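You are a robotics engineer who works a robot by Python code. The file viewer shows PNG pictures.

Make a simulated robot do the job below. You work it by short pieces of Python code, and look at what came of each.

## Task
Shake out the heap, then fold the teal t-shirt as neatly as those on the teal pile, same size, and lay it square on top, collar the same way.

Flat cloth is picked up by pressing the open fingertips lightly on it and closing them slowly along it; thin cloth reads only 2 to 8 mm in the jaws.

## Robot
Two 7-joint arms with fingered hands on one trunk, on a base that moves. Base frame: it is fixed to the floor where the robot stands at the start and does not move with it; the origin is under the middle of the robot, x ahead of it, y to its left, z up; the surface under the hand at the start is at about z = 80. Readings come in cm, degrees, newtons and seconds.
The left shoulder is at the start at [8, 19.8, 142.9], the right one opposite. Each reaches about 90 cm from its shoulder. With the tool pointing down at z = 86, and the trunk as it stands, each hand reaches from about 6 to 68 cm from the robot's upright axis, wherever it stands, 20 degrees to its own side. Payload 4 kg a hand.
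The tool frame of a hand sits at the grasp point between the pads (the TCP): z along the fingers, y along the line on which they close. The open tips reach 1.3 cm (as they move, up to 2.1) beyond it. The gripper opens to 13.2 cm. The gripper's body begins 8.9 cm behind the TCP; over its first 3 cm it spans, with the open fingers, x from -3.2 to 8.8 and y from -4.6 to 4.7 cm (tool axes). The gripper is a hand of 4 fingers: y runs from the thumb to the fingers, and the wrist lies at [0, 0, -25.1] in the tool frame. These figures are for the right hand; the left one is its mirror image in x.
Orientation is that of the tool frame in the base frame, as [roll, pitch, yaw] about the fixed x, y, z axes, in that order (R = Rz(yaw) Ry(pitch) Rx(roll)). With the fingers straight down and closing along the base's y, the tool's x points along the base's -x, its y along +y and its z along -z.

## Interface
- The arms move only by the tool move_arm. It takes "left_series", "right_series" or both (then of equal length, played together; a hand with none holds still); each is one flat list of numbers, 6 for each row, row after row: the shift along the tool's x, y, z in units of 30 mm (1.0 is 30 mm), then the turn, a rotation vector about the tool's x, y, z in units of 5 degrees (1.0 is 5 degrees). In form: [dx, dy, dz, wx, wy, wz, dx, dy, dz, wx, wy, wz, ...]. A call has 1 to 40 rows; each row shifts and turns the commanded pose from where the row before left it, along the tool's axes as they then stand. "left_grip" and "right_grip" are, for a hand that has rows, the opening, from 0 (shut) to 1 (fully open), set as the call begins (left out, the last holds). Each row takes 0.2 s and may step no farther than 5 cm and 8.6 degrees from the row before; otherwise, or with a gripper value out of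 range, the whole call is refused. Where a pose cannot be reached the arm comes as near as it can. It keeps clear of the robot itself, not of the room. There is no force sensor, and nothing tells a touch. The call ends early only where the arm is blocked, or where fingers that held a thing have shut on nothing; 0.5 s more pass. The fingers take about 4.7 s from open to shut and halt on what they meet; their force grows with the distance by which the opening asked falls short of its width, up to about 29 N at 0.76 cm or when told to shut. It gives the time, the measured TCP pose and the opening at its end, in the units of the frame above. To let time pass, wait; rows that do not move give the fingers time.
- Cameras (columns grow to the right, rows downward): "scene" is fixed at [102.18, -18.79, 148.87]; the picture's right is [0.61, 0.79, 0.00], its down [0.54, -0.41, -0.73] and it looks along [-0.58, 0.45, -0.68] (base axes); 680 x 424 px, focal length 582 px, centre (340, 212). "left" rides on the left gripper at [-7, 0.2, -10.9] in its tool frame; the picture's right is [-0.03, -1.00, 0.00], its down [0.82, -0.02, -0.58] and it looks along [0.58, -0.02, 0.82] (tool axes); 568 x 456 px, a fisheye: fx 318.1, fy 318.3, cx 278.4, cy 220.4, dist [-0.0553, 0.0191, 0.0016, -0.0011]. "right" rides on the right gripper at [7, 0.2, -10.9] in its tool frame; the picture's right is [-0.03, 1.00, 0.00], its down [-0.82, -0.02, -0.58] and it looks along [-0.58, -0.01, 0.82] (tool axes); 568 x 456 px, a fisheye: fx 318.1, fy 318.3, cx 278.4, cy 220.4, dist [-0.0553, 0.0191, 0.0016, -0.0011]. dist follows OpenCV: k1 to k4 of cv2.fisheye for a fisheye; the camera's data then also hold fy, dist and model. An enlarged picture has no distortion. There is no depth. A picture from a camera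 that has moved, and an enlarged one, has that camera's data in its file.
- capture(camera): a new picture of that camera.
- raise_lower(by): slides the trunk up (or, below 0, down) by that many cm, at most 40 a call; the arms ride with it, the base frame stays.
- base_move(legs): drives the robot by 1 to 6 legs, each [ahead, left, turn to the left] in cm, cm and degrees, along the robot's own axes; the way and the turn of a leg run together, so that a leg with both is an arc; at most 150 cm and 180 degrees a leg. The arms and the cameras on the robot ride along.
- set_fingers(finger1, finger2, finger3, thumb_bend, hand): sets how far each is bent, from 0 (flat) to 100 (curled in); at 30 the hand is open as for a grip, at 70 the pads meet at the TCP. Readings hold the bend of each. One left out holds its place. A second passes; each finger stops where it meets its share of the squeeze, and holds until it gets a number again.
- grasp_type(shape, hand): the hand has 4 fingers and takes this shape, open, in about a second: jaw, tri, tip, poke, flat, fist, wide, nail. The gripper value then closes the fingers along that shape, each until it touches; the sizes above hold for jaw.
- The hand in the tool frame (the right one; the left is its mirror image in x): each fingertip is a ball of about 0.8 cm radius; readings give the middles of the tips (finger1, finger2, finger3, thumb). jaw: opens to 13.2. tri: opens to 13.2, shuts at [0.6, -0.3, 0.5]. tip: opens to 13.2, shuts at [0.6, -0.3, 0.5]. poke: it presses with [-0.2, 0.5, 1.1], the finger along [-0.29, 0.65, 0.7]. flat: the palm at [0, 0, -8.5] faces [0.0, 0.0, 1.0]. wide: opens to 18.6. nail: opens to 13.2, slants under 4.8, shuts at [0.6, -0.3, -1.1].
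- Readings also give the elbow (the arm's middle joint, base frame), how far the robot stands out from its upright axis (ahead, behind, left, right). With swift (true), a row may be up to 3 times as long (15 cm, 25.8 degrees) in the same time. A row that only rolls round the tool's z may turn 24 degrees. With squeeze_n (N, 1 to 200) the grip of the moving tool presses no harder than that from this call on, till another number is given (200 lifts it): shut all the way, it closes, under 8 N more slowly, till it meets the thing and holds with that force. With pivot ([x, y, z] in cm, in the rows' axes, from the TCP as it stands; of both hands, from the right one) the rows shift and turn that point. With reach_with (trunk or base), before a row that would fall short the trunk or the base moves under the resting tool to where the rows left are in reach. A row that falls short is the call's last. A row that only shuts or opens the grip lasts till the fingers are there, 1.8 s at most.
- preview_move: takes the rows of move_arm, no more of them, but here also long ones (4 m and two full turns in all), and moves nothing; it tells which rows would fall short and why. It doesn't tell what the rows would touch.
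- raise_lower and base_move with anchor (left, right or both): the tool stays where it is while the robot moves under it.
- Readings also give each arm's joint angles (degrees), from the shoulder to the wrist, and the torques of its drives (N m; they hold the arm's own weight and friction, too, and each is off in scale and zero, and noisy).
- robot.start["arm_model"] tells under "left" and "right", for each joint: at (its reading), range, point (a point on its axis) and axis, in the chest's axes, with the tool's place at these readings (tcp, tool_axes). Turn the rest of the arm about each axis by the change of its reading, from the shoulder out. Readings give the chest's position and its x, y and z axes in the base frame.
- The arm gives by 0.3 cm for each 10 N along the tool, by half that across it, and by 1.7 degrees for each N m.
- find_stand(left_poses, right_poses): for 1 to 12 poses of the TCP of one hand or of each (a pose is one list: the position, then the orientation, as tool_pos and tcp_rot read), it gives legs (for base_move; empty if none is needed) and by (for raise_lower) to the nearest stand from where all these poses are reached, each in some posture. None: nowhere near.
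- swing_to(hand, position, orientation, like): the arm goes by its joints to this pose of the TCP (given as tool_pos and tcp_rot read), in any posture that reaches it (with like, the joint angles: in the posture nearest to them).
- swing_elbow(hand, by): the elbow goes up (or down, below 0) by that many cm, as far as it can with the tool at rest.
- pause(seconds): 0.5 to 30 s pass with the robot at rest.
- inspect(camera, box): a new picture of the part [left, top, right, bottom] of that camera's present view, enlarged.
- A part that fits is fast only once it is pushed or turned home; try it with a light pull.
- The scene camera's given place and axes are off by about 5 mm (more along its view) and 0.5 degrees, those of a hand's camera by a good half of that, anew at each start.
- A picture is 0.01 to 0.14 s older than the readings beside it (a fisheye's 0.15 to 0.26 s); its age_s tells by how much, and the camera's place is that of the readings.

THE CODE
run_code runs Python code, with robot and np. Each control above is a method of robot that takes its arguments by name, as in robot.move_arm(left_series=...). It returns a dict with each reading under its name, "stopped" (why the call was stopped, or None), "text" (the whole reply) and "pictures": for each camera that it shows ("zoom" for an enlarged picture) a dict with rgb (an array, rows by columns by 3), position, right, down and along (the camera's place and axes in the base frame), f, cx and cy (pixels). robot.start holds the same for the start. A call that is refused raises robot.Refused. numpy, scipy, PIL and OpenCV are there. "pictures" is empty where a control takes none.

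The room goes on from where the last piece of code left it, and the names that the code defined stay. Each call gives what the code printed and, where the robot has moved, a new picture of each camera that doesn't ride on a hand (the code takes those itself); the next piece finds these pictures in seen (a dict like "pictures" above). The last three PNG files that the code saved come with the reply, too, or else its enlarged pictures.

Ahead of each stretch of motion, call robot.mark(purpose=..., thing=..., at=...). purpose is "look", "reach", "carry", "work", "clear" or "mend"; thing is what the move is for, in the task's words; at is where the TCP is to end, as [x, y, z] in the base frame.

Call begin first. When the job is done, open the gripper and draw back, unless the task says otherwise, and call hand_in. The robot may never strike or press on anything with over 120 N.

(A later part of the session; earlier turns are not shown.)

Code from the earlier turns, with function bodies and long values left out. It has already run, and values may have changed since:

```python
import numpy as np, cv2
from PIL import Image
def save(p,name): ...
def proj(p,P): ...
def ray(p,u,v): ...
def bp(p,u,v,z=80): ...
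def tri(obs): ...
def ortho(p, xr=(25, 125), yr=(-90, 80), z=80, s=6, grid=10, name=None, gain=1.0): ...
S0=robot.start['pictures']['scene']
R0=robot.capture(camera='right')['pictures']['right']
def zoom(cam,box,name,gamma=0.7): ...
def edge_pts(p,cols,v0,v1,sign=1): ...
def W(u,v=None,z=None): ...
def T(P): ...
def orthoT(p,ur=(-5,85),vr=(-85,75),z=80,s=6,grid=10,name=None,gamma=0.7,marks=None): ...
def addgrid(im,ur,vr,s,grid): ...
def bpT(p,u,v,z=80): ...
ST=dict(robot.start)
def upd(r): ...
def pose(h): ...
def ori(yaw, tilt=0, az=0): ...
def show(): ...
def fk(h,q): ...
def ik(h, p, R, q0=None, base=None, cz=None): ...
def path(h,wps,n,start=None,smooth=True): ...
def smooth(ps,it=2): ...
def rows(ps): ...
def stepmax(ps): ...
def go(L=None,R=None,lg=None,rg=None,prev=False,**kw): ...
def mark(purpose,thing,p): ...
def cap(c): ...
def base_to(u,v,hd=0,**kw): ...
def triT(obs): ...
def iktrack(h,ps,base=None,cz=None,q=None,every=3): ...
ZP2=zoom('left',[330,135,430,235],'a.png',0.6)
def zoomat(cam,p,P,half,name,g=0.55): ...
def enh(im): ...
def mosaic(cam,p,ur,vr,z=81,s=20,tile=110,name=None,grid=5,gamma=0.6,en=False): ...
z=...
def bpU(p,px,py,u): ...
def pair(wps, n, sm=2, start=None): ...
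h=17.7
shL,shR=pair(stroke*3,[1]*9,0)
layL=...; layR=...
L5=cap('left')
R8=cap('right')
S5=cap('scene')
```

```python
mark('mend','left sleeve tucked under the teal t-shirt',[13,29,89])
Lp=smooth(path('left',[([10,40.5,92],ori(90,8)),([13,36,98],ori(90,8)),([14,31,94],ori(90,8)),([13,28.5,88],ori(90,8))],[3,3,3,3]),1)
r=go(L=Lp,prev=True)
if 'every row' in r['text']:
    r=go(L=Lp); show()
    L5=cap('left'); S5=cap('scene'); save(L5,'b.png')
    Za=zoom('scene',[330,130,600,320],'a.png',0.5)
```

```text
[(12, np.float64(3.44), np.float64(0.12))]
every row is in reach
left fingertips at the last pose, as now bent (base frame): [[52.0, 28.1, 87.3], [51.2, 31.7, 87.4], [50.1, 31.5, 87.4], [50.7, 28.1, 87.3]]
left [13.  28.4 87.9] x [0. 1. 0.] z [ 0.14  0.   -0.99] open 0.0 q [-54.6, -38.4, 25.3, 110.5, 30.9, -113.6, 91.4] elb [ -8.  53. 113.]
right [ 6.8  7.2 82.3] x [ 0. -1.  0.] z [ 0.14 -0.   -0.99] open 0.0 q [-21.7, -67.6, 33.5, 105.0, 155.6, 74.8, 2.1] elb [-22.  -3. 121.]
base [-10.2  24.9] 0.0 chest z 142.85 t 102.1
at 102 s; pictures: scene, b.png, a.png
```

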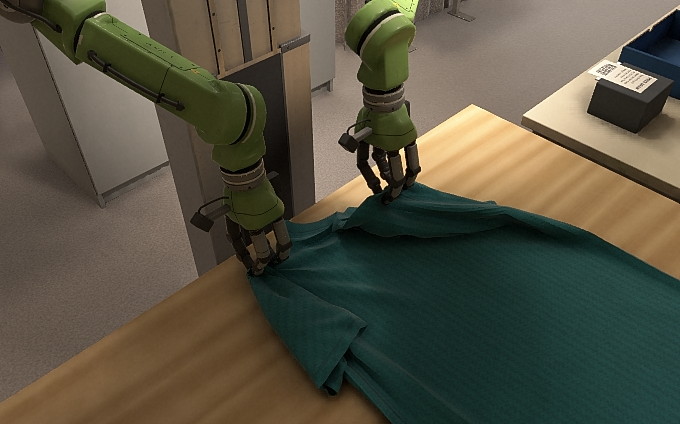

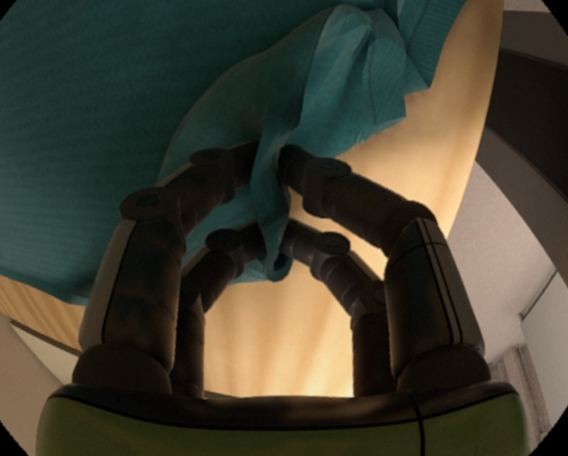

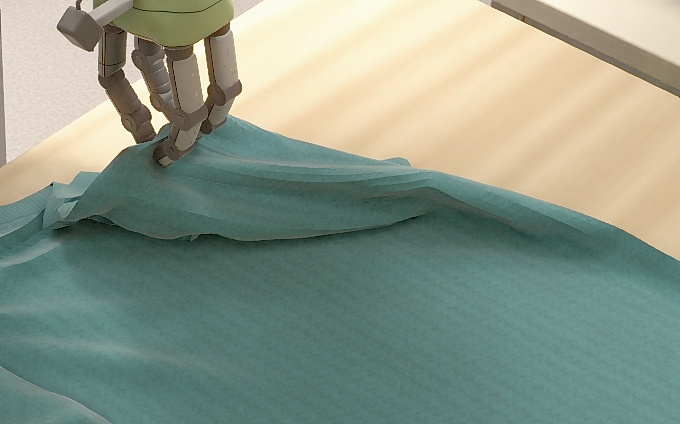

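```python
Lp=path('left',[([13,26.5,84.5],ori(90,8))],[3])
r=go(L=Lp)
mark('reach','cuffs of the teal t-shirt',[20,42,102])
pl,Rl=pose('left'); pr,Rr=pose('right')
Lp=smooth(path('left',[(None,None),(pl+[0,0,8],Rl),([19,38,103],ori(60))],[4,3,8]),1)
Rp=smooth(path('right',[(None,None),(pr+[1,0,8],Rr),([19,5,103],ori(240))],[4,3,8]),1)
r=go(L=Lp,R=Rp,prev=True)
if 'every row' in r['text']:
    r=go(L=Lp,R=Rp,lg=0.55,rg=0.55); show()
    L5=cap('left'); R8=cap('right'); S5=cap('scene'); save(L5,'b.png'); save(R8,'c.png')
    m=mosaic('scene',S5,(-5,66),(-20,70),z=80.5,s=11,name='a.png',gamma=0.5,tile=130,grid=10)
```

```text
[(15, np.float64(2.67), np.float64(3.87)), (15, np.float64(2.69), np.float64(3.88))]
every row is in reach
left fingertips at the last pose, as now bent (base frame): [[55.7, 38.1, 102.3], [56.8, 41.5, 102.4], [55.8, 41.9, 102.5], [54.5, 38.6, 102.5]]
right fingertips at the last pose, as now bent (base frame): [[58.5, 6.1, 102.4], [60.2, 9.3, 102.3], [61.5, 8.8, 102.5], [59.9, 5.6, 102.4]]
left [ 19.  38. 103.] x [0.5  0.87 0.  ] z [ 0. -0. -1.] open 7.28 q [-17.6, -53.8, 64.2, 106.5, 69.3, -158.5, 56.9] elb [ -9.  47. 118.]
right [ 19.6   5.  102.9] x [-0.5  -0.87 -0.01] z [ 0.  0. -1.] open 7.26 q [0.6, -56.2, 66.1, 105.9, 113.8, 155.4, -37.2] elb [-10.   5. 118.]
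base [-10.2  24.9] 0.0 chest z 143.29 t 108.4
at 108 s; pictures: scene, b.png, c.png, a.png
```

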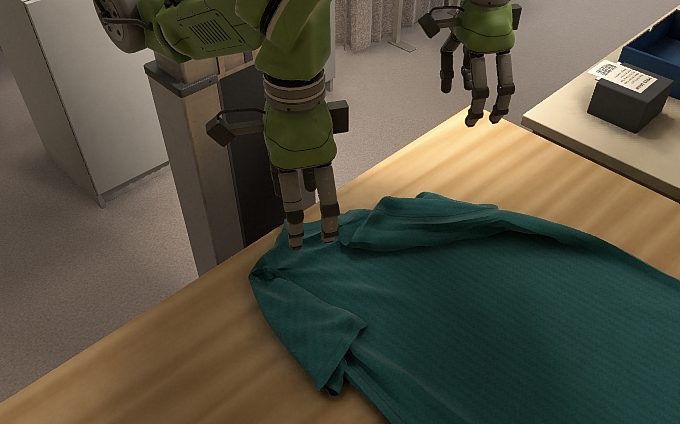

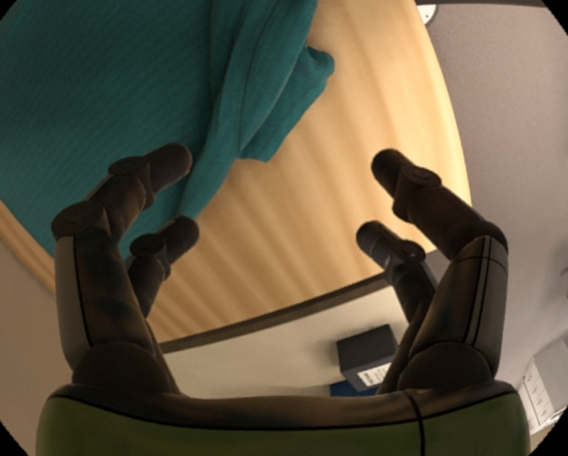

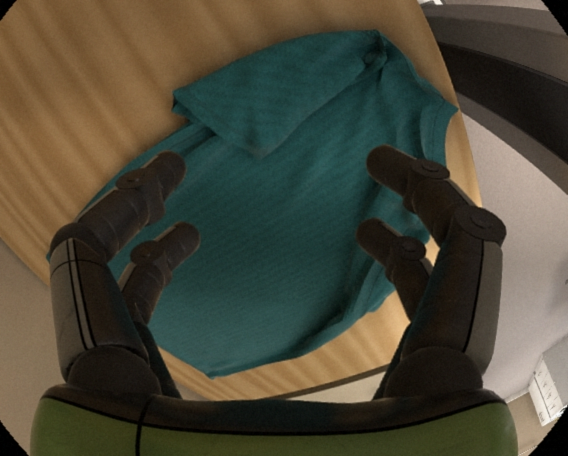

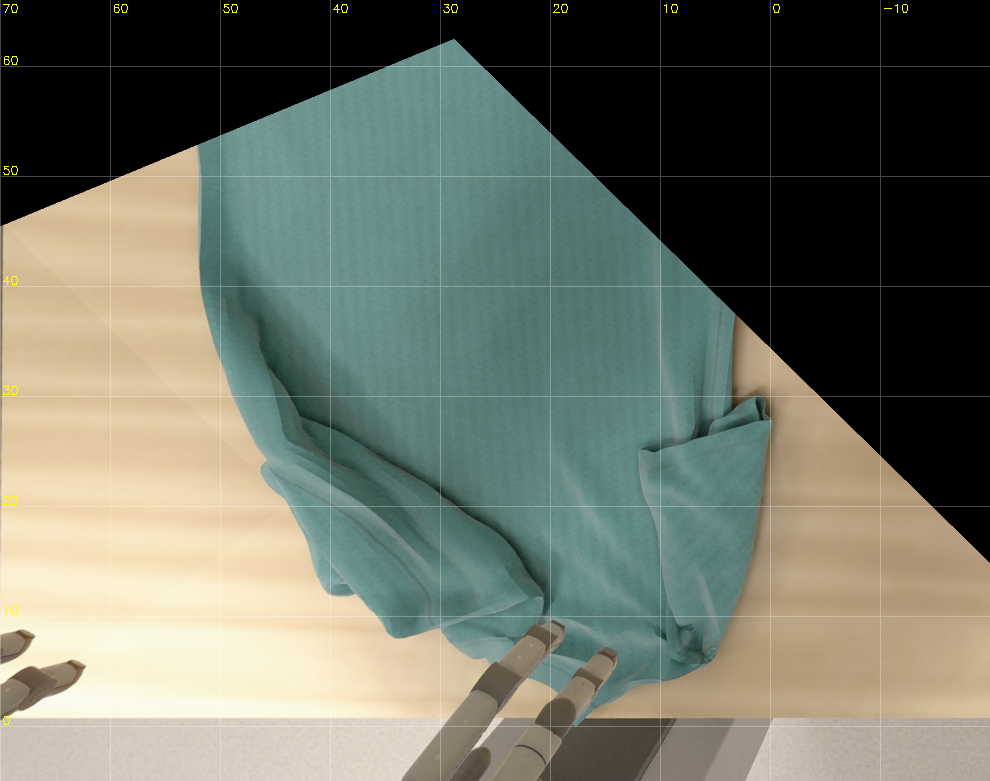

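```python
Za=zoom('left',[190,0,370,190],'a.png',0.5)
Image.fromarray(enh(np.array(Image.open('a.png')))).save('a.png')
Zb=zoom('right',[165,50,305,180],'b.png',0.5)
Image.fromarray(enh(np.array(Image.open('b.png')))).save('b.png')
m=mosaic('right',R8,(-5,80),(-15,65),z=80.5,s=11,name='c.png',gamma=0.5,tile=130,grid=10)
```

```text
at 108 s; pictures: a.png, b.png, c.png
```

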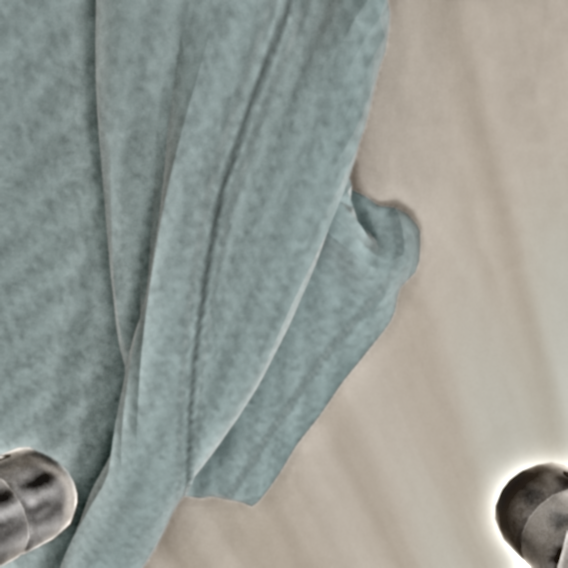

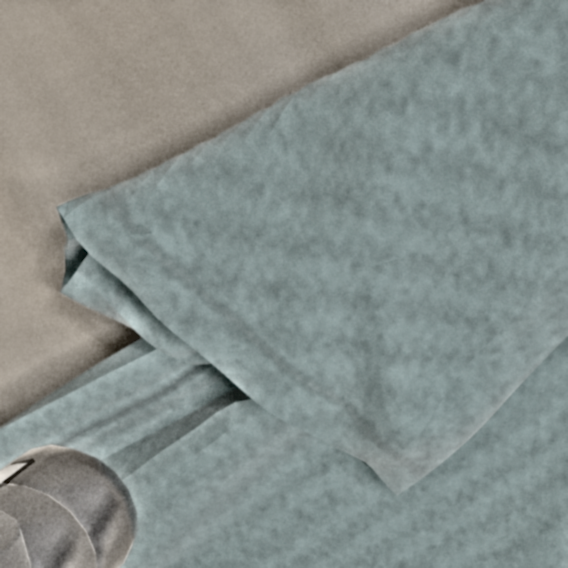

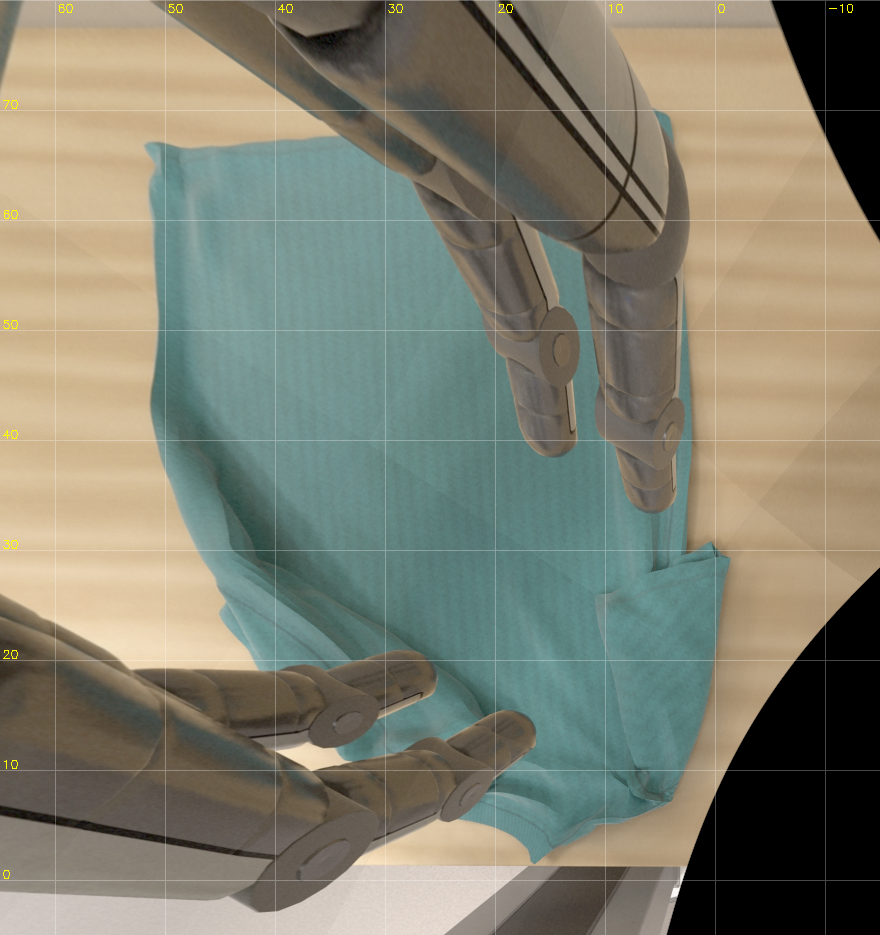

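```python
Zs=zoom('scene',[290,290,410,410],'a.png',0.5)
Image.fromarray(enh(np.array(Image.open('a.png')))).save('a.png')
for uv in [(255,503),(190,497),(415,262),(330,400),(300,300),(230,430)]: print(uv,bpT(Za,*uv,80.5),bpT(Za,*uv,82))
for uv in [(400,492),(365,460),(480,425),(560,345),(60,207),(250,400),(400,400)]: print(uv,bpT(Zb,*uv,81),bpT(Zb,*uv,83))
print(triT([(Zb,400,492),(S5,367,323)]),triT([(Zb,60,207),(S5,319,389)]))
```

```text
(255, 503) [24.1 44.6 80.5] [23.7 44.  82. ]
(190, 497) [26.8 42.8 80.5] [26.3 42.3 82. ]
(415, 262) [12.8 38.3 80.5] [12.9 38.  82. ]
(330, 400) [18.5 41.8 80.5] [18.3 41.3 82. ]
(300, 300) [17.7 37.3 80.5] [17.6 37.1 82. ]
(230, 430) [23.3 40.8 80.5] [22.9 40.4 82. ]
(400, 492) [25.6 10.8 81. ] [25.  10.1 83. ]
(365, 460) [26.   9.3 81. ] [25.4  8.6 83. ]
(480, 425) [22.3 10.2 81. ] [21.9  9.5 83. ]
(560, 345) [18.9  9.3 81. ] [18.8  8.7 83. ]
(60, 207) [29.  -1.3 81. ] [28.2 -1.3 83. ]
(250, 400) [27.9  5.8 81. ] [27.2  5.4 83. ]
(400, 400) [23.9  8.2 81. ] [23.5  7.7 83. ]
(array([25.5, 10.9, 81.9]), [0.39, 0.39]) (array([28.5, -1. , 82.5]), [0.29, 0.29])
at 108 s; pictures: a.png
```

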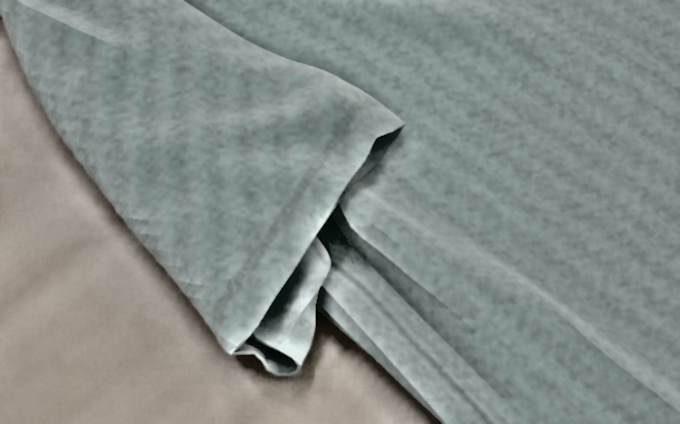

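```python
mark('reach','cuffs of the teal t-shirt',[21.8,42.3,81.3])
Lp=smooth(path('left',[([21.5,42.8,90],ori(27)),([21.8,42.4,84],ori(27)),([21.8,42.4,81.3],ori(27))],[6,3,3]),1)
Rp=smooth(path('right',[([22.3,8.3,90],ori(191)),([22.5,8.5,84.5],ori(191)),([22.5,8.5,82.1],ori(191))],[6,3,3]),1)
r=go(L=Lp,R=Rp,prev=True)
if 'every row' in r['text']:
    r=go(L=Lp,R=Rp,lg=0.25,rg=0.22); show(); print(ST['left_tool_pos'],ST['right_tool_pos'],ST['left_joint torques'],ST['right_joint torques'],ST['left_fingertips'],ST['right_fingertips'])
    L5=cap('left'); R8=cap('right'); save(L5,'b.png'); save(R8,'c.png')
```

```text
[(12, np.float64(2.34), np.float64(5.5)), (12, np.float64(2.26), np.float64(8.2))]
every row is in reach
left fingertips at the last pose, as now bent (base frame): [[58.6, 40.2, 80.8], [61.7, 42.1, 80.8], [56.7, 49.5, 80.8], [53.6, 47.5, 80.8]]
right fingertips at the last pose, as now bent (base frame): [[59.5, 14.8, 81.6], [63.0, 15.8, 81.6], [65.7, 7.4, 81.6], [62.2, 6.4, 81.6]]
left [21.7 42.4 81.6] x [ 0.89  0.46 -0.  ] z [-0. -0. -1.] open 3.34 q [-5.1, -28.0, 20.1, 97.4, 35.2, -108.7, -22.8] elb [ -9.  45. 111.]
right [22.5  8.4 82.2] x [-0.98 -0.19  0.01] z [-0.01 -0.   -1.  ] open 2.9 q [-7.8, -25.6, 18.6, 98.1, 143.5, 111.6, 50.6] elb [ -8.   4. 110.]
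base [-10.2  24.9] 0.0 chest z 142.58 t 112.0
[57.76, 44.75, 81.57] [62.58, 11.08, 82.17] [0.83, 1.06, 4.17, 6.04, 0.14, 0.0, 0.04] [0.07, 3.23, 5.77, 6.02, -0.06, -0.04, -0.04] [[-1.87, 2.37, 0.46], [1.73, 2.23, 0.45], [1.83, -2.4, 0.42], [-1.87, -2.4, 0.54]] [[1.83, 2.21, 0.48], [-1.83, 2.2, 0.52], [-1.82, -2.15, 0.49], [1.78, -2.18, 0.45]]
at 112 s; pictures: scene, b.png, c.png
```

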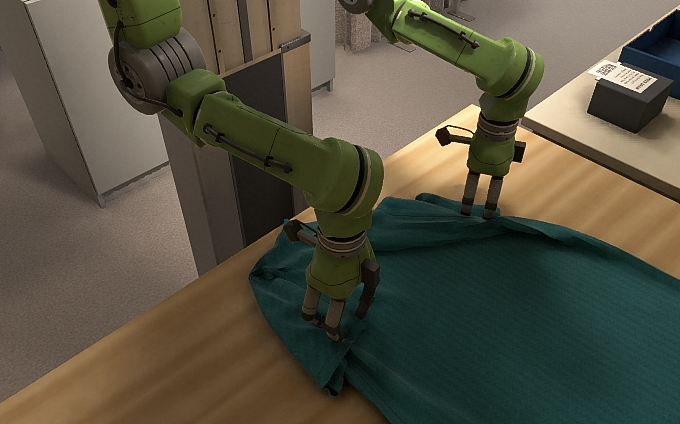

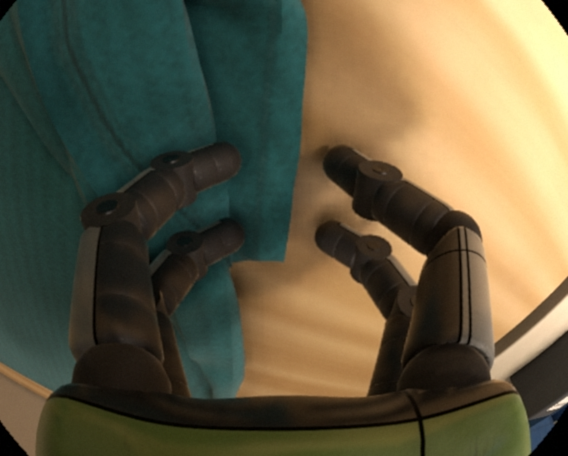

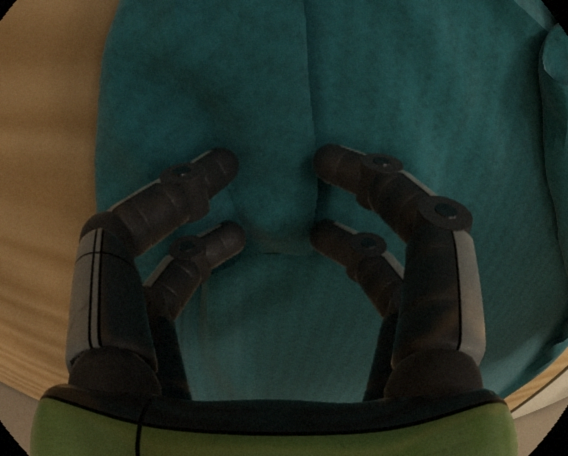

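```python
r=go(L=path('left',[(None,None)],[1]),R=path('right',[(None,None)],[1]),lg=0,rg=0); show()
print(ST['left_fingertips'],ST['right_fingertips'])
L5=cap('left'); R8=cap('right'); save(L5,'b.png'); save(R8,'c.png')
```

```text
left [21.8 42.4 81.6] x [ 0.89  0.46 -0.  ] z [-0. -0. -1.] open 0.0 q [-5.1, -27.9, 20.1, 97.3, 35.2, -108.8, -22.7] elb [ -9.  45. 111.]
right [22.5  8.4 82.2] x [-0.98 -0.19  0.01] z [-0.01 -0.   -1.  ] open 0.0 q [-7.9, -25.6, 18.6, 98.1, 143.5, 111.6, 50.7] elb [ -8.   4. 110.]
base [-10.2  24.9] 0.0 chest z 142.58 t 114.5
[[-1.78, 0.79, 0.47], [1.8, 1.04, 0.5], [1.77, -0.37, 0.55], [-1.9, -0.56, 0.58]] [[1.82, 0.69, 0.74], [-1.91, 0.73, 0.65], [-1.74, -0.6, 0.58], [1.75, -0.86, 0.63]]
at 116 s; pictures: scene, b.png, c.png
```

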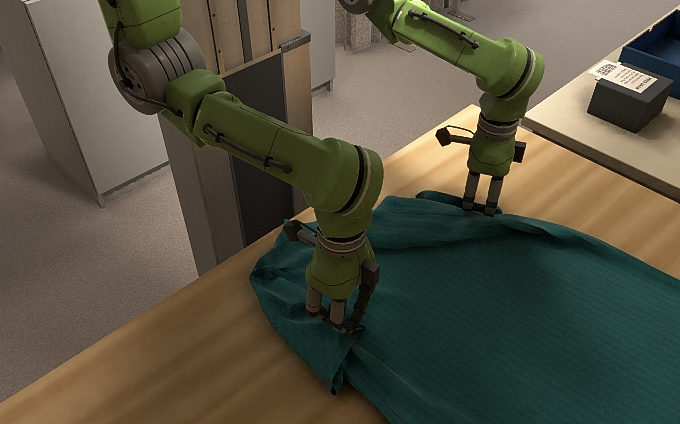

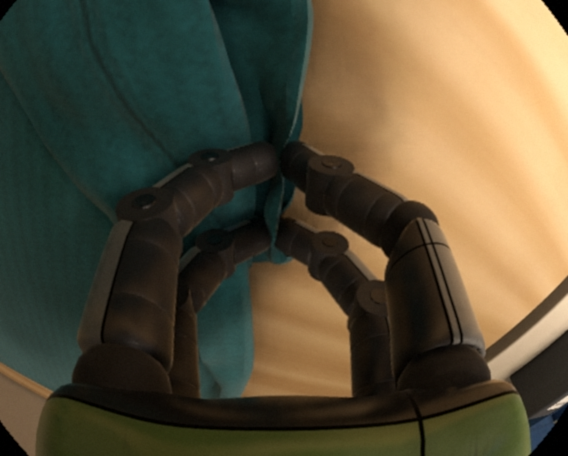

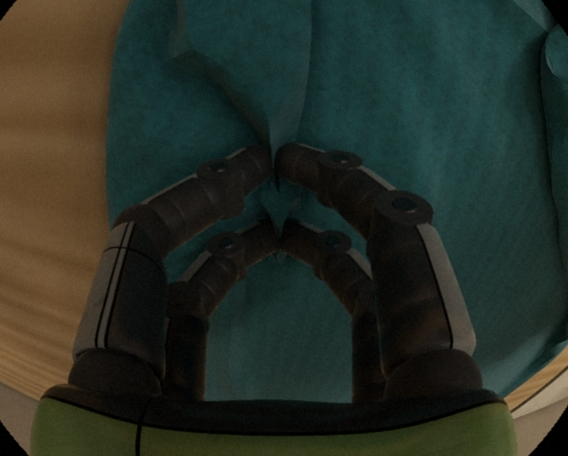

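```python
mark('work','spread the sleeves of the teal t-shirt',[14,57,84])
Lp=smooth(path('left',[([21.3,44,85],ori(30)),([17,52,87],ori(50)),([14,57,84.5],ori(62))],[3,5,4]),1)
Rp=smooth(path('right',[([21.5,7,87],ori(183)),([17.5,-2.5,89],ori(145)),([14,-8.5,84.5],ori(120))],[3,5,4]),1)
r=go(L=Lp,R=Rp,prev=True)
if 'every row' in r['text']:
    r=go(L=Lp,R=Rp); show()
    L5=cap('left'); R8=cap('right'); S5=cap('scene'); save(L5,'b.png'); save(R8,'c.png')
    m=mosaic('scene',S5,(-5,66),(-20,70),z=80.5,s=11,name='a.png',gamma=0.5,tile=130,grid=10)
```

```text
[(12, np.float64(1.86), np.float64(4.0)), (12, np.float64(2.1), np.float64(7.6))]
every row is in reach
left fingertips at the last pose, as now bent (base frame): [[48.3, 56.4, 83.8], [49.8, 59.7, 83.8], [48.5, 60.2, 83.7], [47.0, 56.8, 83.7]]
right fingertips at the last pose, as now bent (base frame): [[55.7, -4.9, 83.7], [57.8, -7.8, 83.8], [56.9, -8.5, 83.8], [54.5, -5.8, 83.8]]
left [13.9 57.1 84.3] x [0.47 0.88 0.01] z [-0.01  0.01 -1.  ] open 0.0 q [37.4, -36.8, 23.1, 105.7, 36.2, -112.3, -28.6] elb [-10.  38. 112.]
right [14.  -8.4 84.4] x [-0.5   0.87  0.  ] z [ 0.01  0.01 -1.  ] open 0.0 q [41.1, -32.5, 18.2, 107.8, 142.7, 114.5, 71.3] elb [ -9.  11. 111.]
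base [-10.2  25. ] 0.0 chest z 142.57 t 118.5
at 120 s; pictures: scene, b.png, c.png, a.png
```

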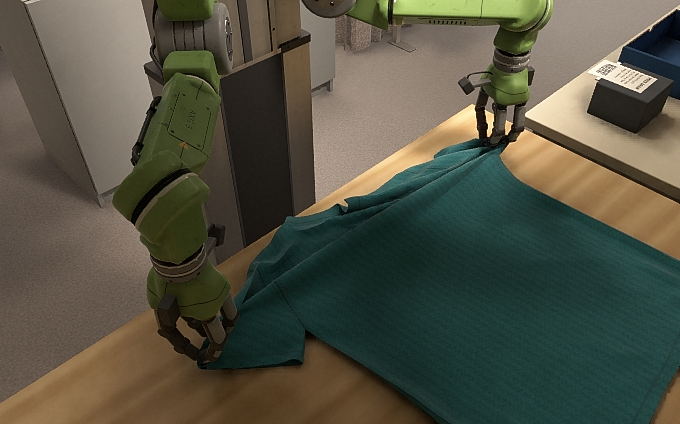

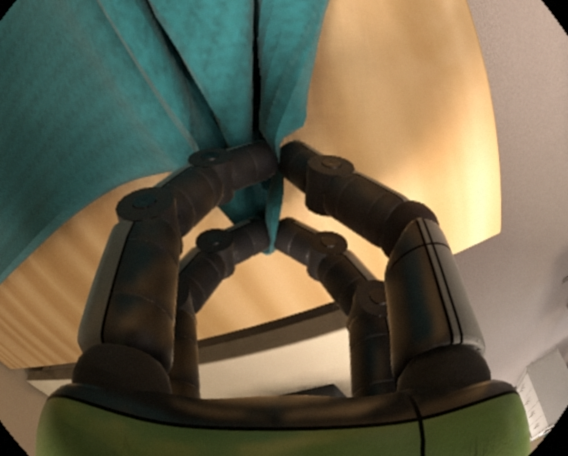

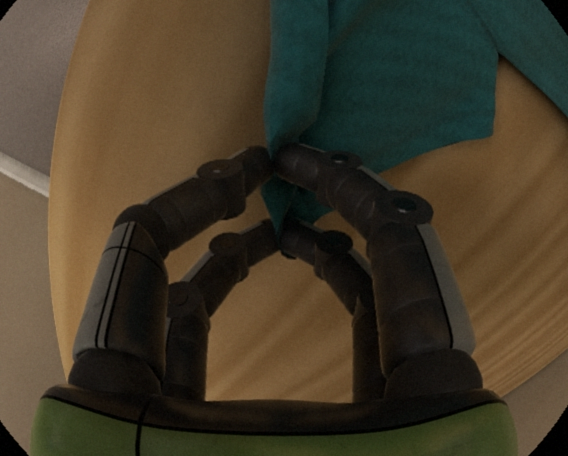

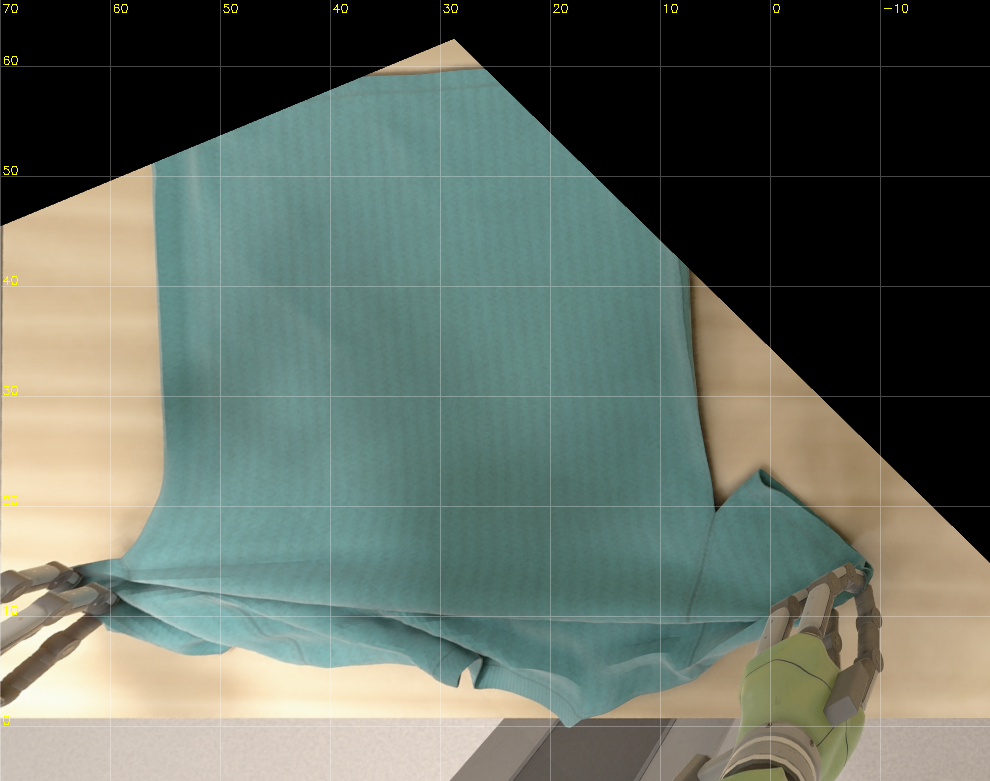

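```python
mark('mend','left sleeve of the teal t-shirt',[21,59,82.3])
Lp=smooth(path('left',[([17.5,57.5,84.5],ori(55)),([21,59,82.4],ori(45))],[3,3]),1)
Rp=path('right',[([13.5,-8.3,82.4],ori(120))],[6])
r=go(L=Lp,R=Rp)
pl,Rl=pose('left')
Lp=smooth(path('left',[(None,None),(pl+[0,0,6],Rl),([12,47,100],ori(75))],[3,3,6]),1)
r=go(L=Lp,lg=0.45); show()
L5=cap('left'); S5=cap('scene'); save(L5,'b.png')
m=mosaic('scene',S5,(-5,40),(-15,70),z=81,s=13,name='a.png',gamma=0.5,tile=110,grid=5,en=True)
m=mosaic('left',L5,(-5,35),(30,70),z=81,s=18,name='c.png',gamma=0.5,tile=130,grid=5,en=True)
```

```text
STOPPED: stopped in row 11 (right hand): the arm was blocked; the commanded pose is now the measured one
left [17.4 54.  93.9] x [0.52 0.85 0.01] z [ 0.02  0.01 -1.  ] open 6.05 q [25.8, -44.3, 40.5, 110.5, 49.8, -134.0, -7.6] elb [-10.  41. 114.]
right [13.5 -8.4 82.5] x [-0.5   0.86 -0.  ] z [-0.01 -0.01 -1.  ] open 0.0 q [40.4, -31.7, 16.0, 105.6, 144.1, 109.4, 74.1] elb [-10.  12. 111.]
base [-10.2  24.9] 0.0 chest z 142.72 t 126.1
at 126 s; pictures: scene, b.png, a.png, c.png
```

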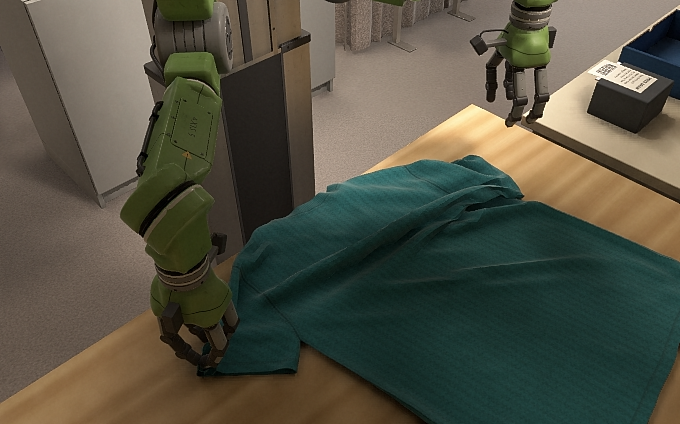

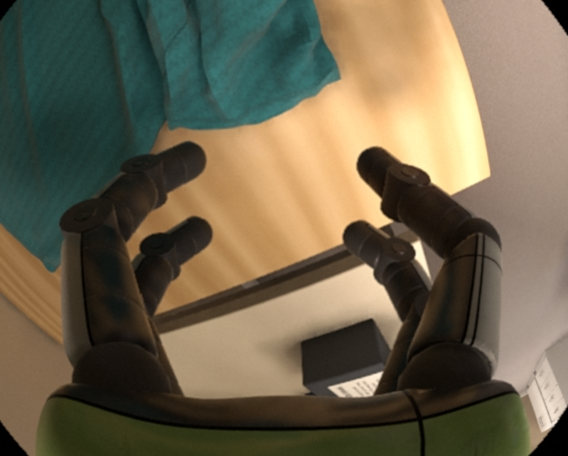

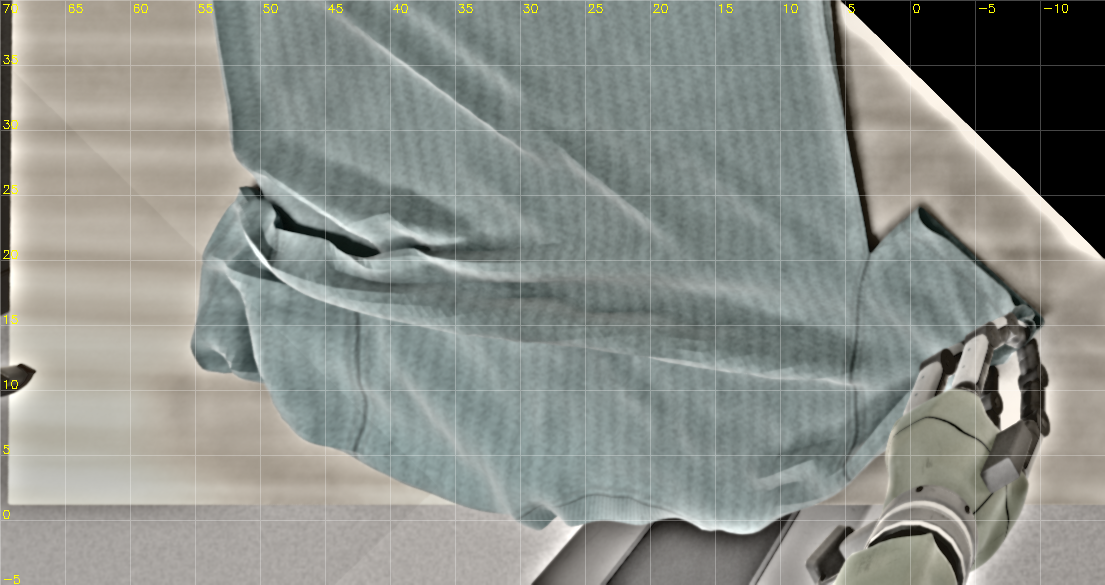

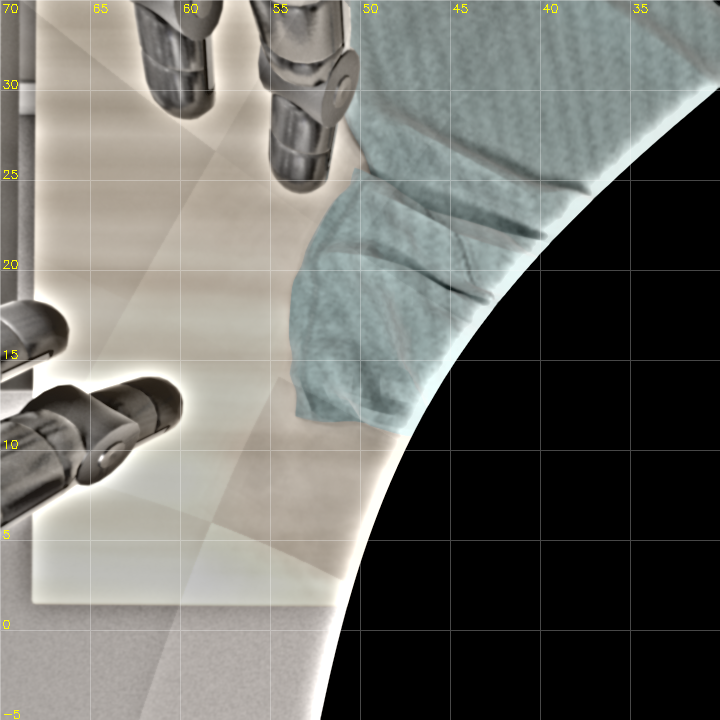

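```python
print(r['text'])
Zs=zoom('scene',[100,0,340,260],'a.png',0.6)
R8=cap('right'); save(R8,'c.png')
```

```text
t: 126.1
left_tool_pos: [52.09, 55.66, 93.91]
left_tcp_rot: [179.4, -0.8, 65.3]
left_opening: 6.05
left_shape: jaw
left_bend: [52.0, 52.0, 52.0, 51.0]
left_fingertips: [[-1.82, 3.81, 0.48], [1.86, 3.81, 0.48], [1.8, -3.75, 0.55], [-1.9, -3.82, 0.52]]
left_joint angles: [25.8, -44.3, 40.5, 110.5, 49.8, -134.0, -7.6]
left_joint torques: [-1.29, -1.56, 6.16, 7.75, -0.11, 0.03, 0.0]
left_elbow: [26.2, 39.1, 113.7]
left hand out of reach, approached as far as the arm can: row 11 (row 11: the arm would meet the robot's body; short by 2.0 cm and 3.0 degrees)
right_tool_pos: [55.73, -6.72, 82.5]
right_tcp_rot: [-179.4, 0.2, 127.1]
right_opening: 0.0
right_shape: jaw
right_bend: [70.0, 70.0, 71.0, 70.0]
right_fingertips: [[1.82, 0.69, 0.74], [-1.78, 0.65, 0.62], [-1.8, -0.38, 0.61], [1.75, -0.86, 0.63]]
right_joint angles: [40.4, -31.7, 16.0, 105.6, 144.1, 109.4, 74.1]
right_joint torques: [-0.41, 1.62, 4.67, 6.15, -0.08, -0.09, 0.0]
right_elbow: [30.4, 10.4, 111.3]
left joints allow a turn about the tool's z of: [170.0, 0.0]
trunk travel left (down, up): [-83.7, 0.3]
robot x, y, heading: [28.17, 23.54, 6.9]
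stands out: [35.0, 28.0, 35.0, 39.0]
chest position: [28.43, 23.57, 142.72]
chest axes: [[0.9928, 0.1195, -0.0004], [-0.1195, 0.9928, -0.0001], [0.0004, 0.0001, 1.0]]
stopped in row 11 (right hand): the arm was blocked; the commanded pose is now the measured one
at 126 s; pictures: a.png, c.png
```

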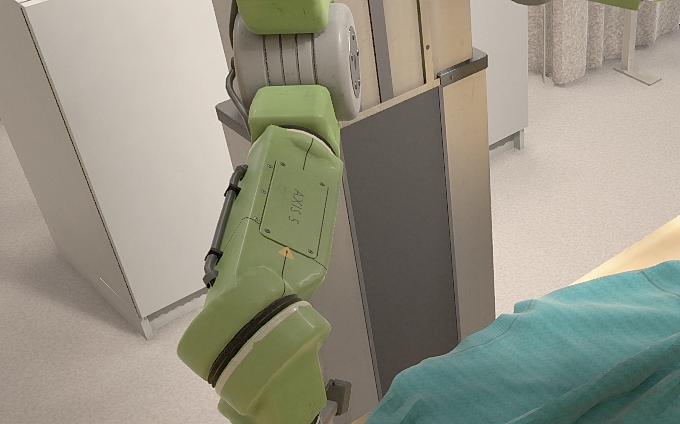

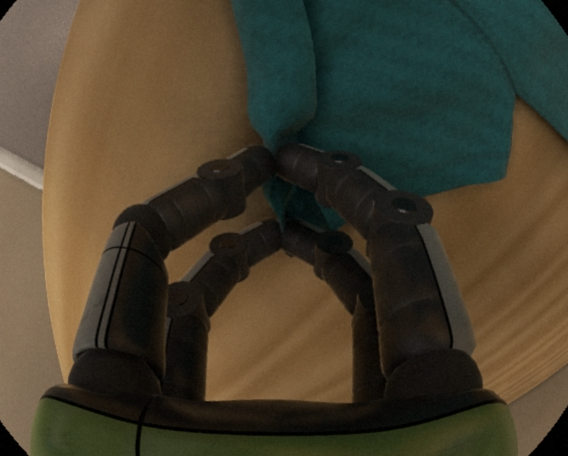

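```python
def safe(L=None,R=None,**kw):
    a={}
    if L is not None: a['left_series']=rows(L)
    if R is not None: a['right_series']=rows(R)
    t=robot.preview_move(**a)['text']
    if 'every row' not in t:
        print('NOT RUN:',t,[stepmax(x) for x in (L,R) if x is not None]); return None
    return go(L=L,R=R,**kw)
orthoT(ZP2,ur=(18,70),vr=(-80,-30),z=85.2,s=16,grid=5,name='a.png',gamma=0.6)
ZP0=z if isinstance(z,dict) else None
for nm,uv in dict(nl=(430,392),nr=(505,240),fl=(42,262),fr=(155,138),neckl=(32,232),neckr=(93,163)).items(): print(nm,bpT(ZP2,*uv,85.2))
print('bottom',bpT(ZP2,400,433,80.2),bpT(ZP2,40,315,80.2))
print(triT([(ZP2,503,238),(R0,10,319)]))
```

```text
nl [ 25.9 -41.6  85.2]
nr [ 25.7 -67.9  85.2]
fl [ 57.2 -41.9  85.2]
fr [ 57.2 -68.3  85.2]
neckl [ 59.8 -45.9  85.2]
neckr [ 60.2 -60.3  85.2]
bottom [ 26.9 -42.7  80.2] [ 56.6 -41.9  80.2]
(array([ 25.9, -69.4,  84.6]), [0.02, 0.02])
at 126 s; pictures: a.png
```

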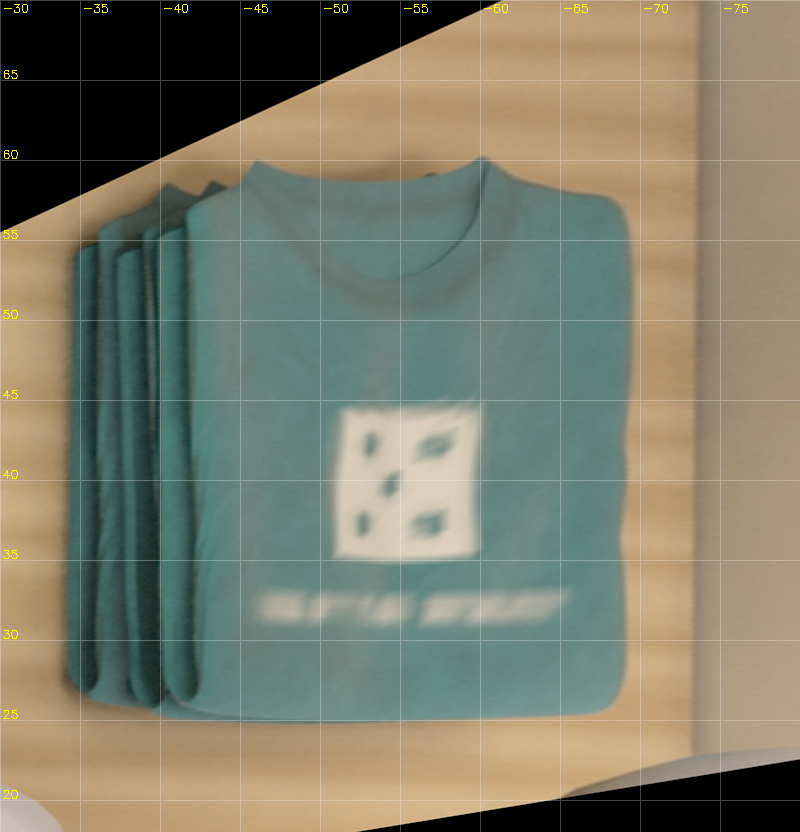

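```python
for cz in (143,135,128,120):
    print(cz,[ik('left',[u,52,81.5],ori(0,t),[10,0,40,60,40,-110,-30],cz=cz) for u,t in ((57,0),(57,10),(69,25),(69,35))])
mark('reach','hem corners of the teal t-shirt',[46,8,101])
pr,Rr=pose('right')
Lp=smooth(path('left',[([22,54,97],ori(48)),([30,53,100],ori(30)),([46,52,101],ori(0))],[3,3,8]),2)
Rp=smooth(path('right',[(None,None),(pr+[0.5,0,6],Rr),([46,9,101],ori(180))],[3,2,9]),1)
r=safe(Lp,Rp,rg=0.5,lg=0.6); show()
L5=cap('left'); R8=cap('right'); S5=cap('scene')
a=mosaic('left',L5,(35,80),(25,70),z=80.5,s=16,name='b.png',gamma=0.5,tile=130,grid=5,en=True)
a=mosaic('right',R8,(35,80),(-12,33),z=80.5,s=16,name='c.png',gamma=0.5,tile=130,grid=5,en=True)
m=mosaic('scene',S5,(-5,66),(-20,70),z=80.5,s=11,name='a.png',gamma=0.5,tile=130,grid=10)
```

```text
143 [(array([  7.,  58., -12.,  19.,  19., -70., -78.]), 4.38), (array([  8.,  56., -12.,  19.,  18., -60., -82.]), 1.61), (array([  7.,  56., -12.,  19.,  14., -39., -90.]), 7.14), (array([  7.,  54., -12.,  19.,  16., -27., -97.]), 5.64)]
135 [(array([  7.,  64., -12.,  19.,  24., -83., -73.]), 1.22), (array([  8.,  39.,  10.,  33.,  26., -86., -73.]), 0.0), (array([  7.,  62., -12.,  19.,  17., -49., -86.]), 3.39), (array([  7.,  60., -12.,  19.,  17., -36., -93.]), 1.42)]
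128 [(array([   7.,   53.,    7.,   27.,   33., -104.,  -64.]), 0.0), (array([   8.,   32.,   22.,   41.,   33., -103.,  -65.]), 0.0), (array([  7.,  68., -12.,  19.,  19., -58., -83.]), 0.82), (array([  7.,  45.,   7.,  32.,  21., -58., -84.]), 0.0)]
120 [(array([   7.,   47.,   21.,   32.,   43., -123.,  -54.]), 0.0), (array([   8.,   31.,   32.,   44.,   42., -119.,  -57.]), 0.0), (array([  7.,  56.,   7.,  30.,  26., -81., -74.]), 0.0), (array([  7.,  39.,  18.,  41.,  26., -75., -77.]), 0.0)]
STOPPED: stopped in row 2 (left hand): the arm was blocked; the commanded pose is now the measured one
left [17.5 54.  94. ] x [0.52 0.85 0.02] z [ 0.02  0.01 -1.  ] open 7.74 q [25.8, -44.3, 40.8, 110.4, 49.9, -134.1, -7.4] elb [-10.  41. 114.]
right [13.5 -8.3 82.4] x [-0.5   0.86 -0.  ] z [-0.01 -0.01 -1.  ] open 4.95 q [40.4, -31.7, 16.0, 105.6, 144.2, 109.5, 73.9] elb [-10.  12. 111.]
base [-10.2  24.9] 0.0 chest z 142.66 t 126.9
at 127 s; pictures: scene, b.png, c.png, a.png
```

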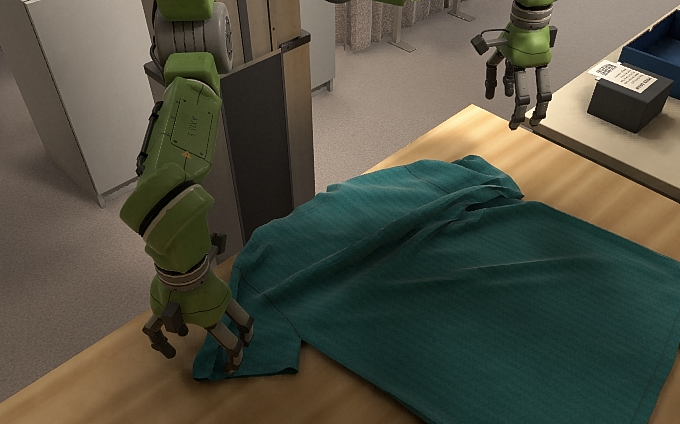

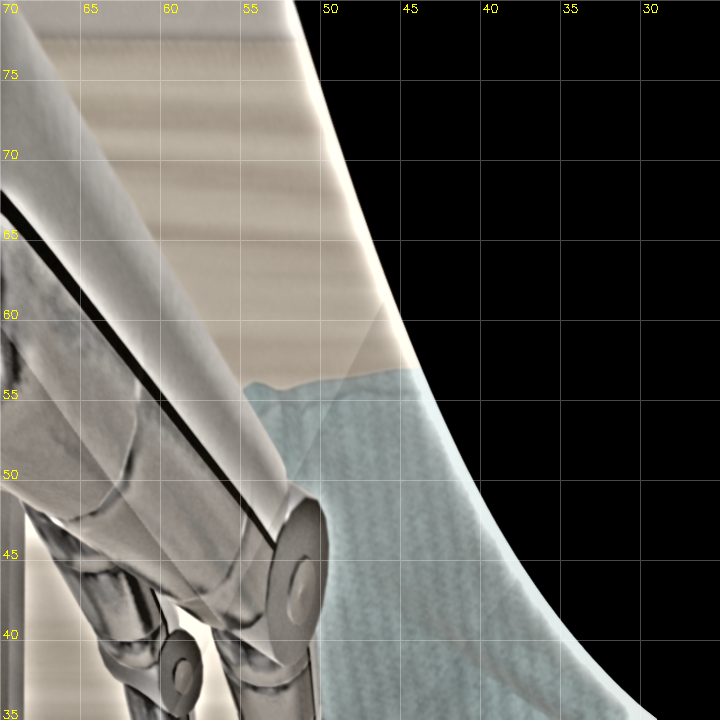

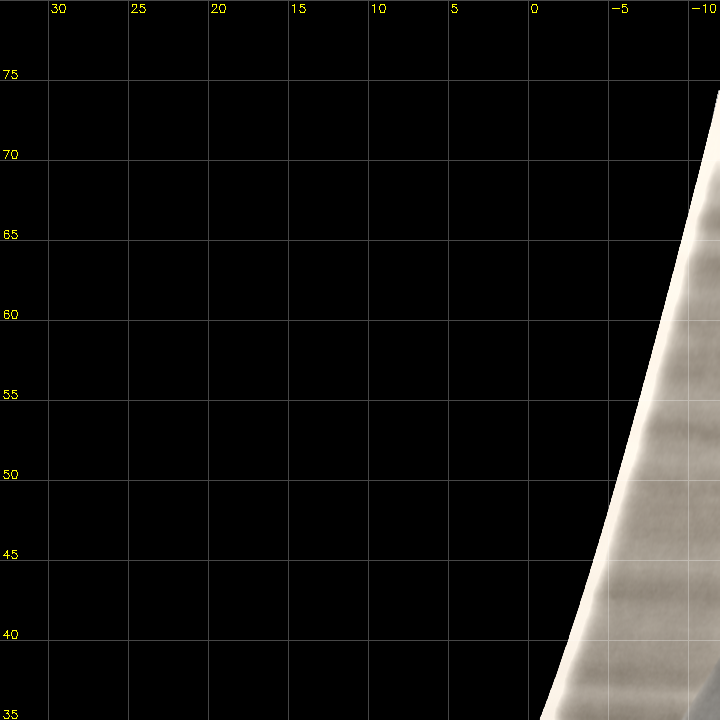

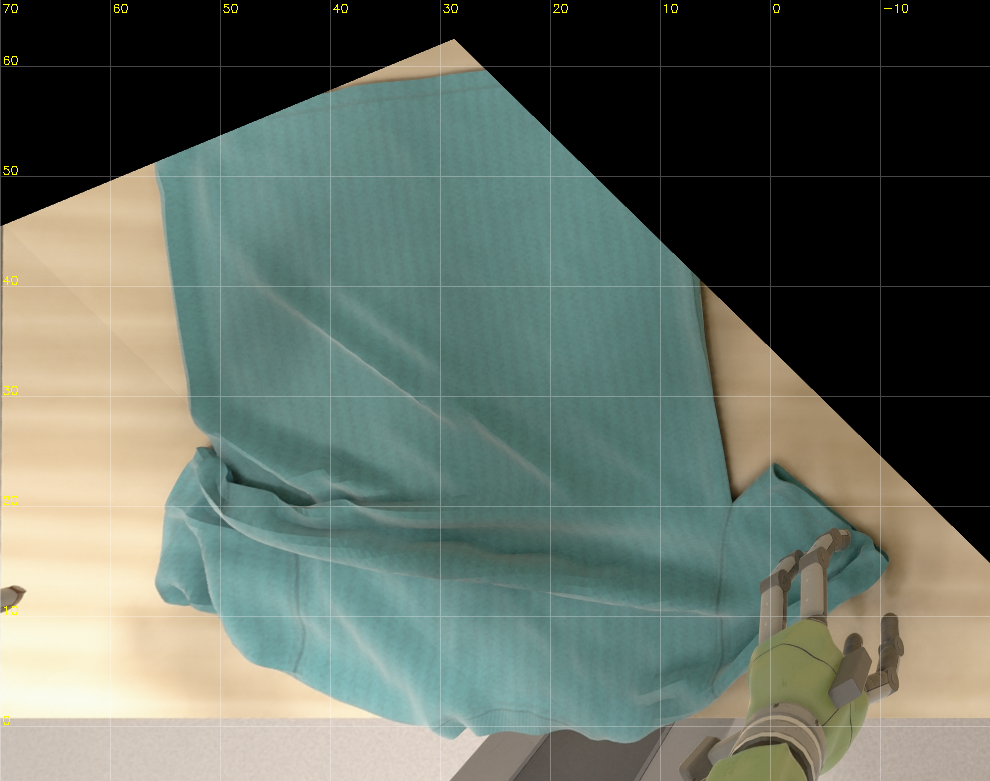

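```python
print(r['text'])
Zs=zoom('scene',[230,0,470,120],'a.png',0.6)
save(L5,'b.png'); save(R8,'c.png')
for h in ('left','right'):
    a,b,pts=fk(h,ST[h+'_joint angles']); print(h,np.round(pts,1).tolist())
print(triT([(S0,160,56),(S5,216,80)]))
```

```text
t: 126.9
left_tool_pos: [52.23, 55.73, 93.98]
left_tcp_rot: [179.2, -0.9, 65.5]
left_opening: 7.74
left_shape: jaw
left_bend: [46.0, 46.0, 46.0, 47.0]
left_fingertips: [[-1.84, 4.66, 0.58], [1.83, 4.74, 0.51], [1.86, -4.7, 0.57], [-1.91, -4.64, 0.53]]
left_joint angles: [25.8, -44.3, 40.8, 110.4, 49.9, -134.1, -7.4]
left_joint torques: [-2.91, -13.39, 5.74, 8.31, -0.02, -0.21, 0.05]
left_elbow: [26.3, 39.2, 113.7]
right_tool_pos: [55.71, -6.66, 82.44]
right_tcp_rot: [-179.5, 0.1, 127.2]
right_opening: 4.95
right_shape: jaw
right_bend: [56.0, 56.0, 56.0, 54.0]
right_fingertips: [[1.77, 2.97, 0.58], [-1.77, 3.23, 0.67], [-1.81, -3.12, 0.6], [1.79, -3.5, 0.55]]
right_joint angles: [40.4, -31.7, 16.0, 105.6, 144.2, 109.5, 73.9]
right_joint torques: [-0.31, 0.97, 5.09, 6.53, -0.14, 0.05, -0.02]
right_elbow: [30.4, 10.4, 111.2]
left joints allow a turn about the tool's z of: [170.0, 0.0]
right joints allow a turn about the tool's z of: [100.0, -230.0]
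trunk travel left (down, up): [-83.7, 0.3]
robot x, y, heading: [28.17, 23.54, 6.9]
stands out: [35.0, 28.0, 35.0, 39.0]
chest position: [28.42, 23.56, 142.66]
chest axes: [[0.9928, 0.1195, -0.0003], [-0.1195, 0.9928, 0.0], [0.0003, 0.0, 1.0]]
stopped in row 2 (left hand): the arm was blocked; the commanded pose is now the measured one
left [[7.8, 19.7, 10.0], [7.8, 19.7, 0.0], [-2.7, 14.6, -12.0], [-0.4, 15.7, -29.0], [9.0, 20.2, -29.6], [26.8, 28.9, -23.5], [27.0, 28.9, -30.5]]
right [[7.8, -19.8, 10.0], [7.8, -19.8, 0.0], [1.1, -14.1, -14.3], [0.3, -13.4, -31.4], [7.8, -19.7, -35.0], [23.6, -33.1, -35.0], [23.5, -33.2, -42.0]]
(array([ 58.2, -26. , 148.9]), [0.0, 0.0])
at 127 s; pictures: a.png, b.png, c.png
```

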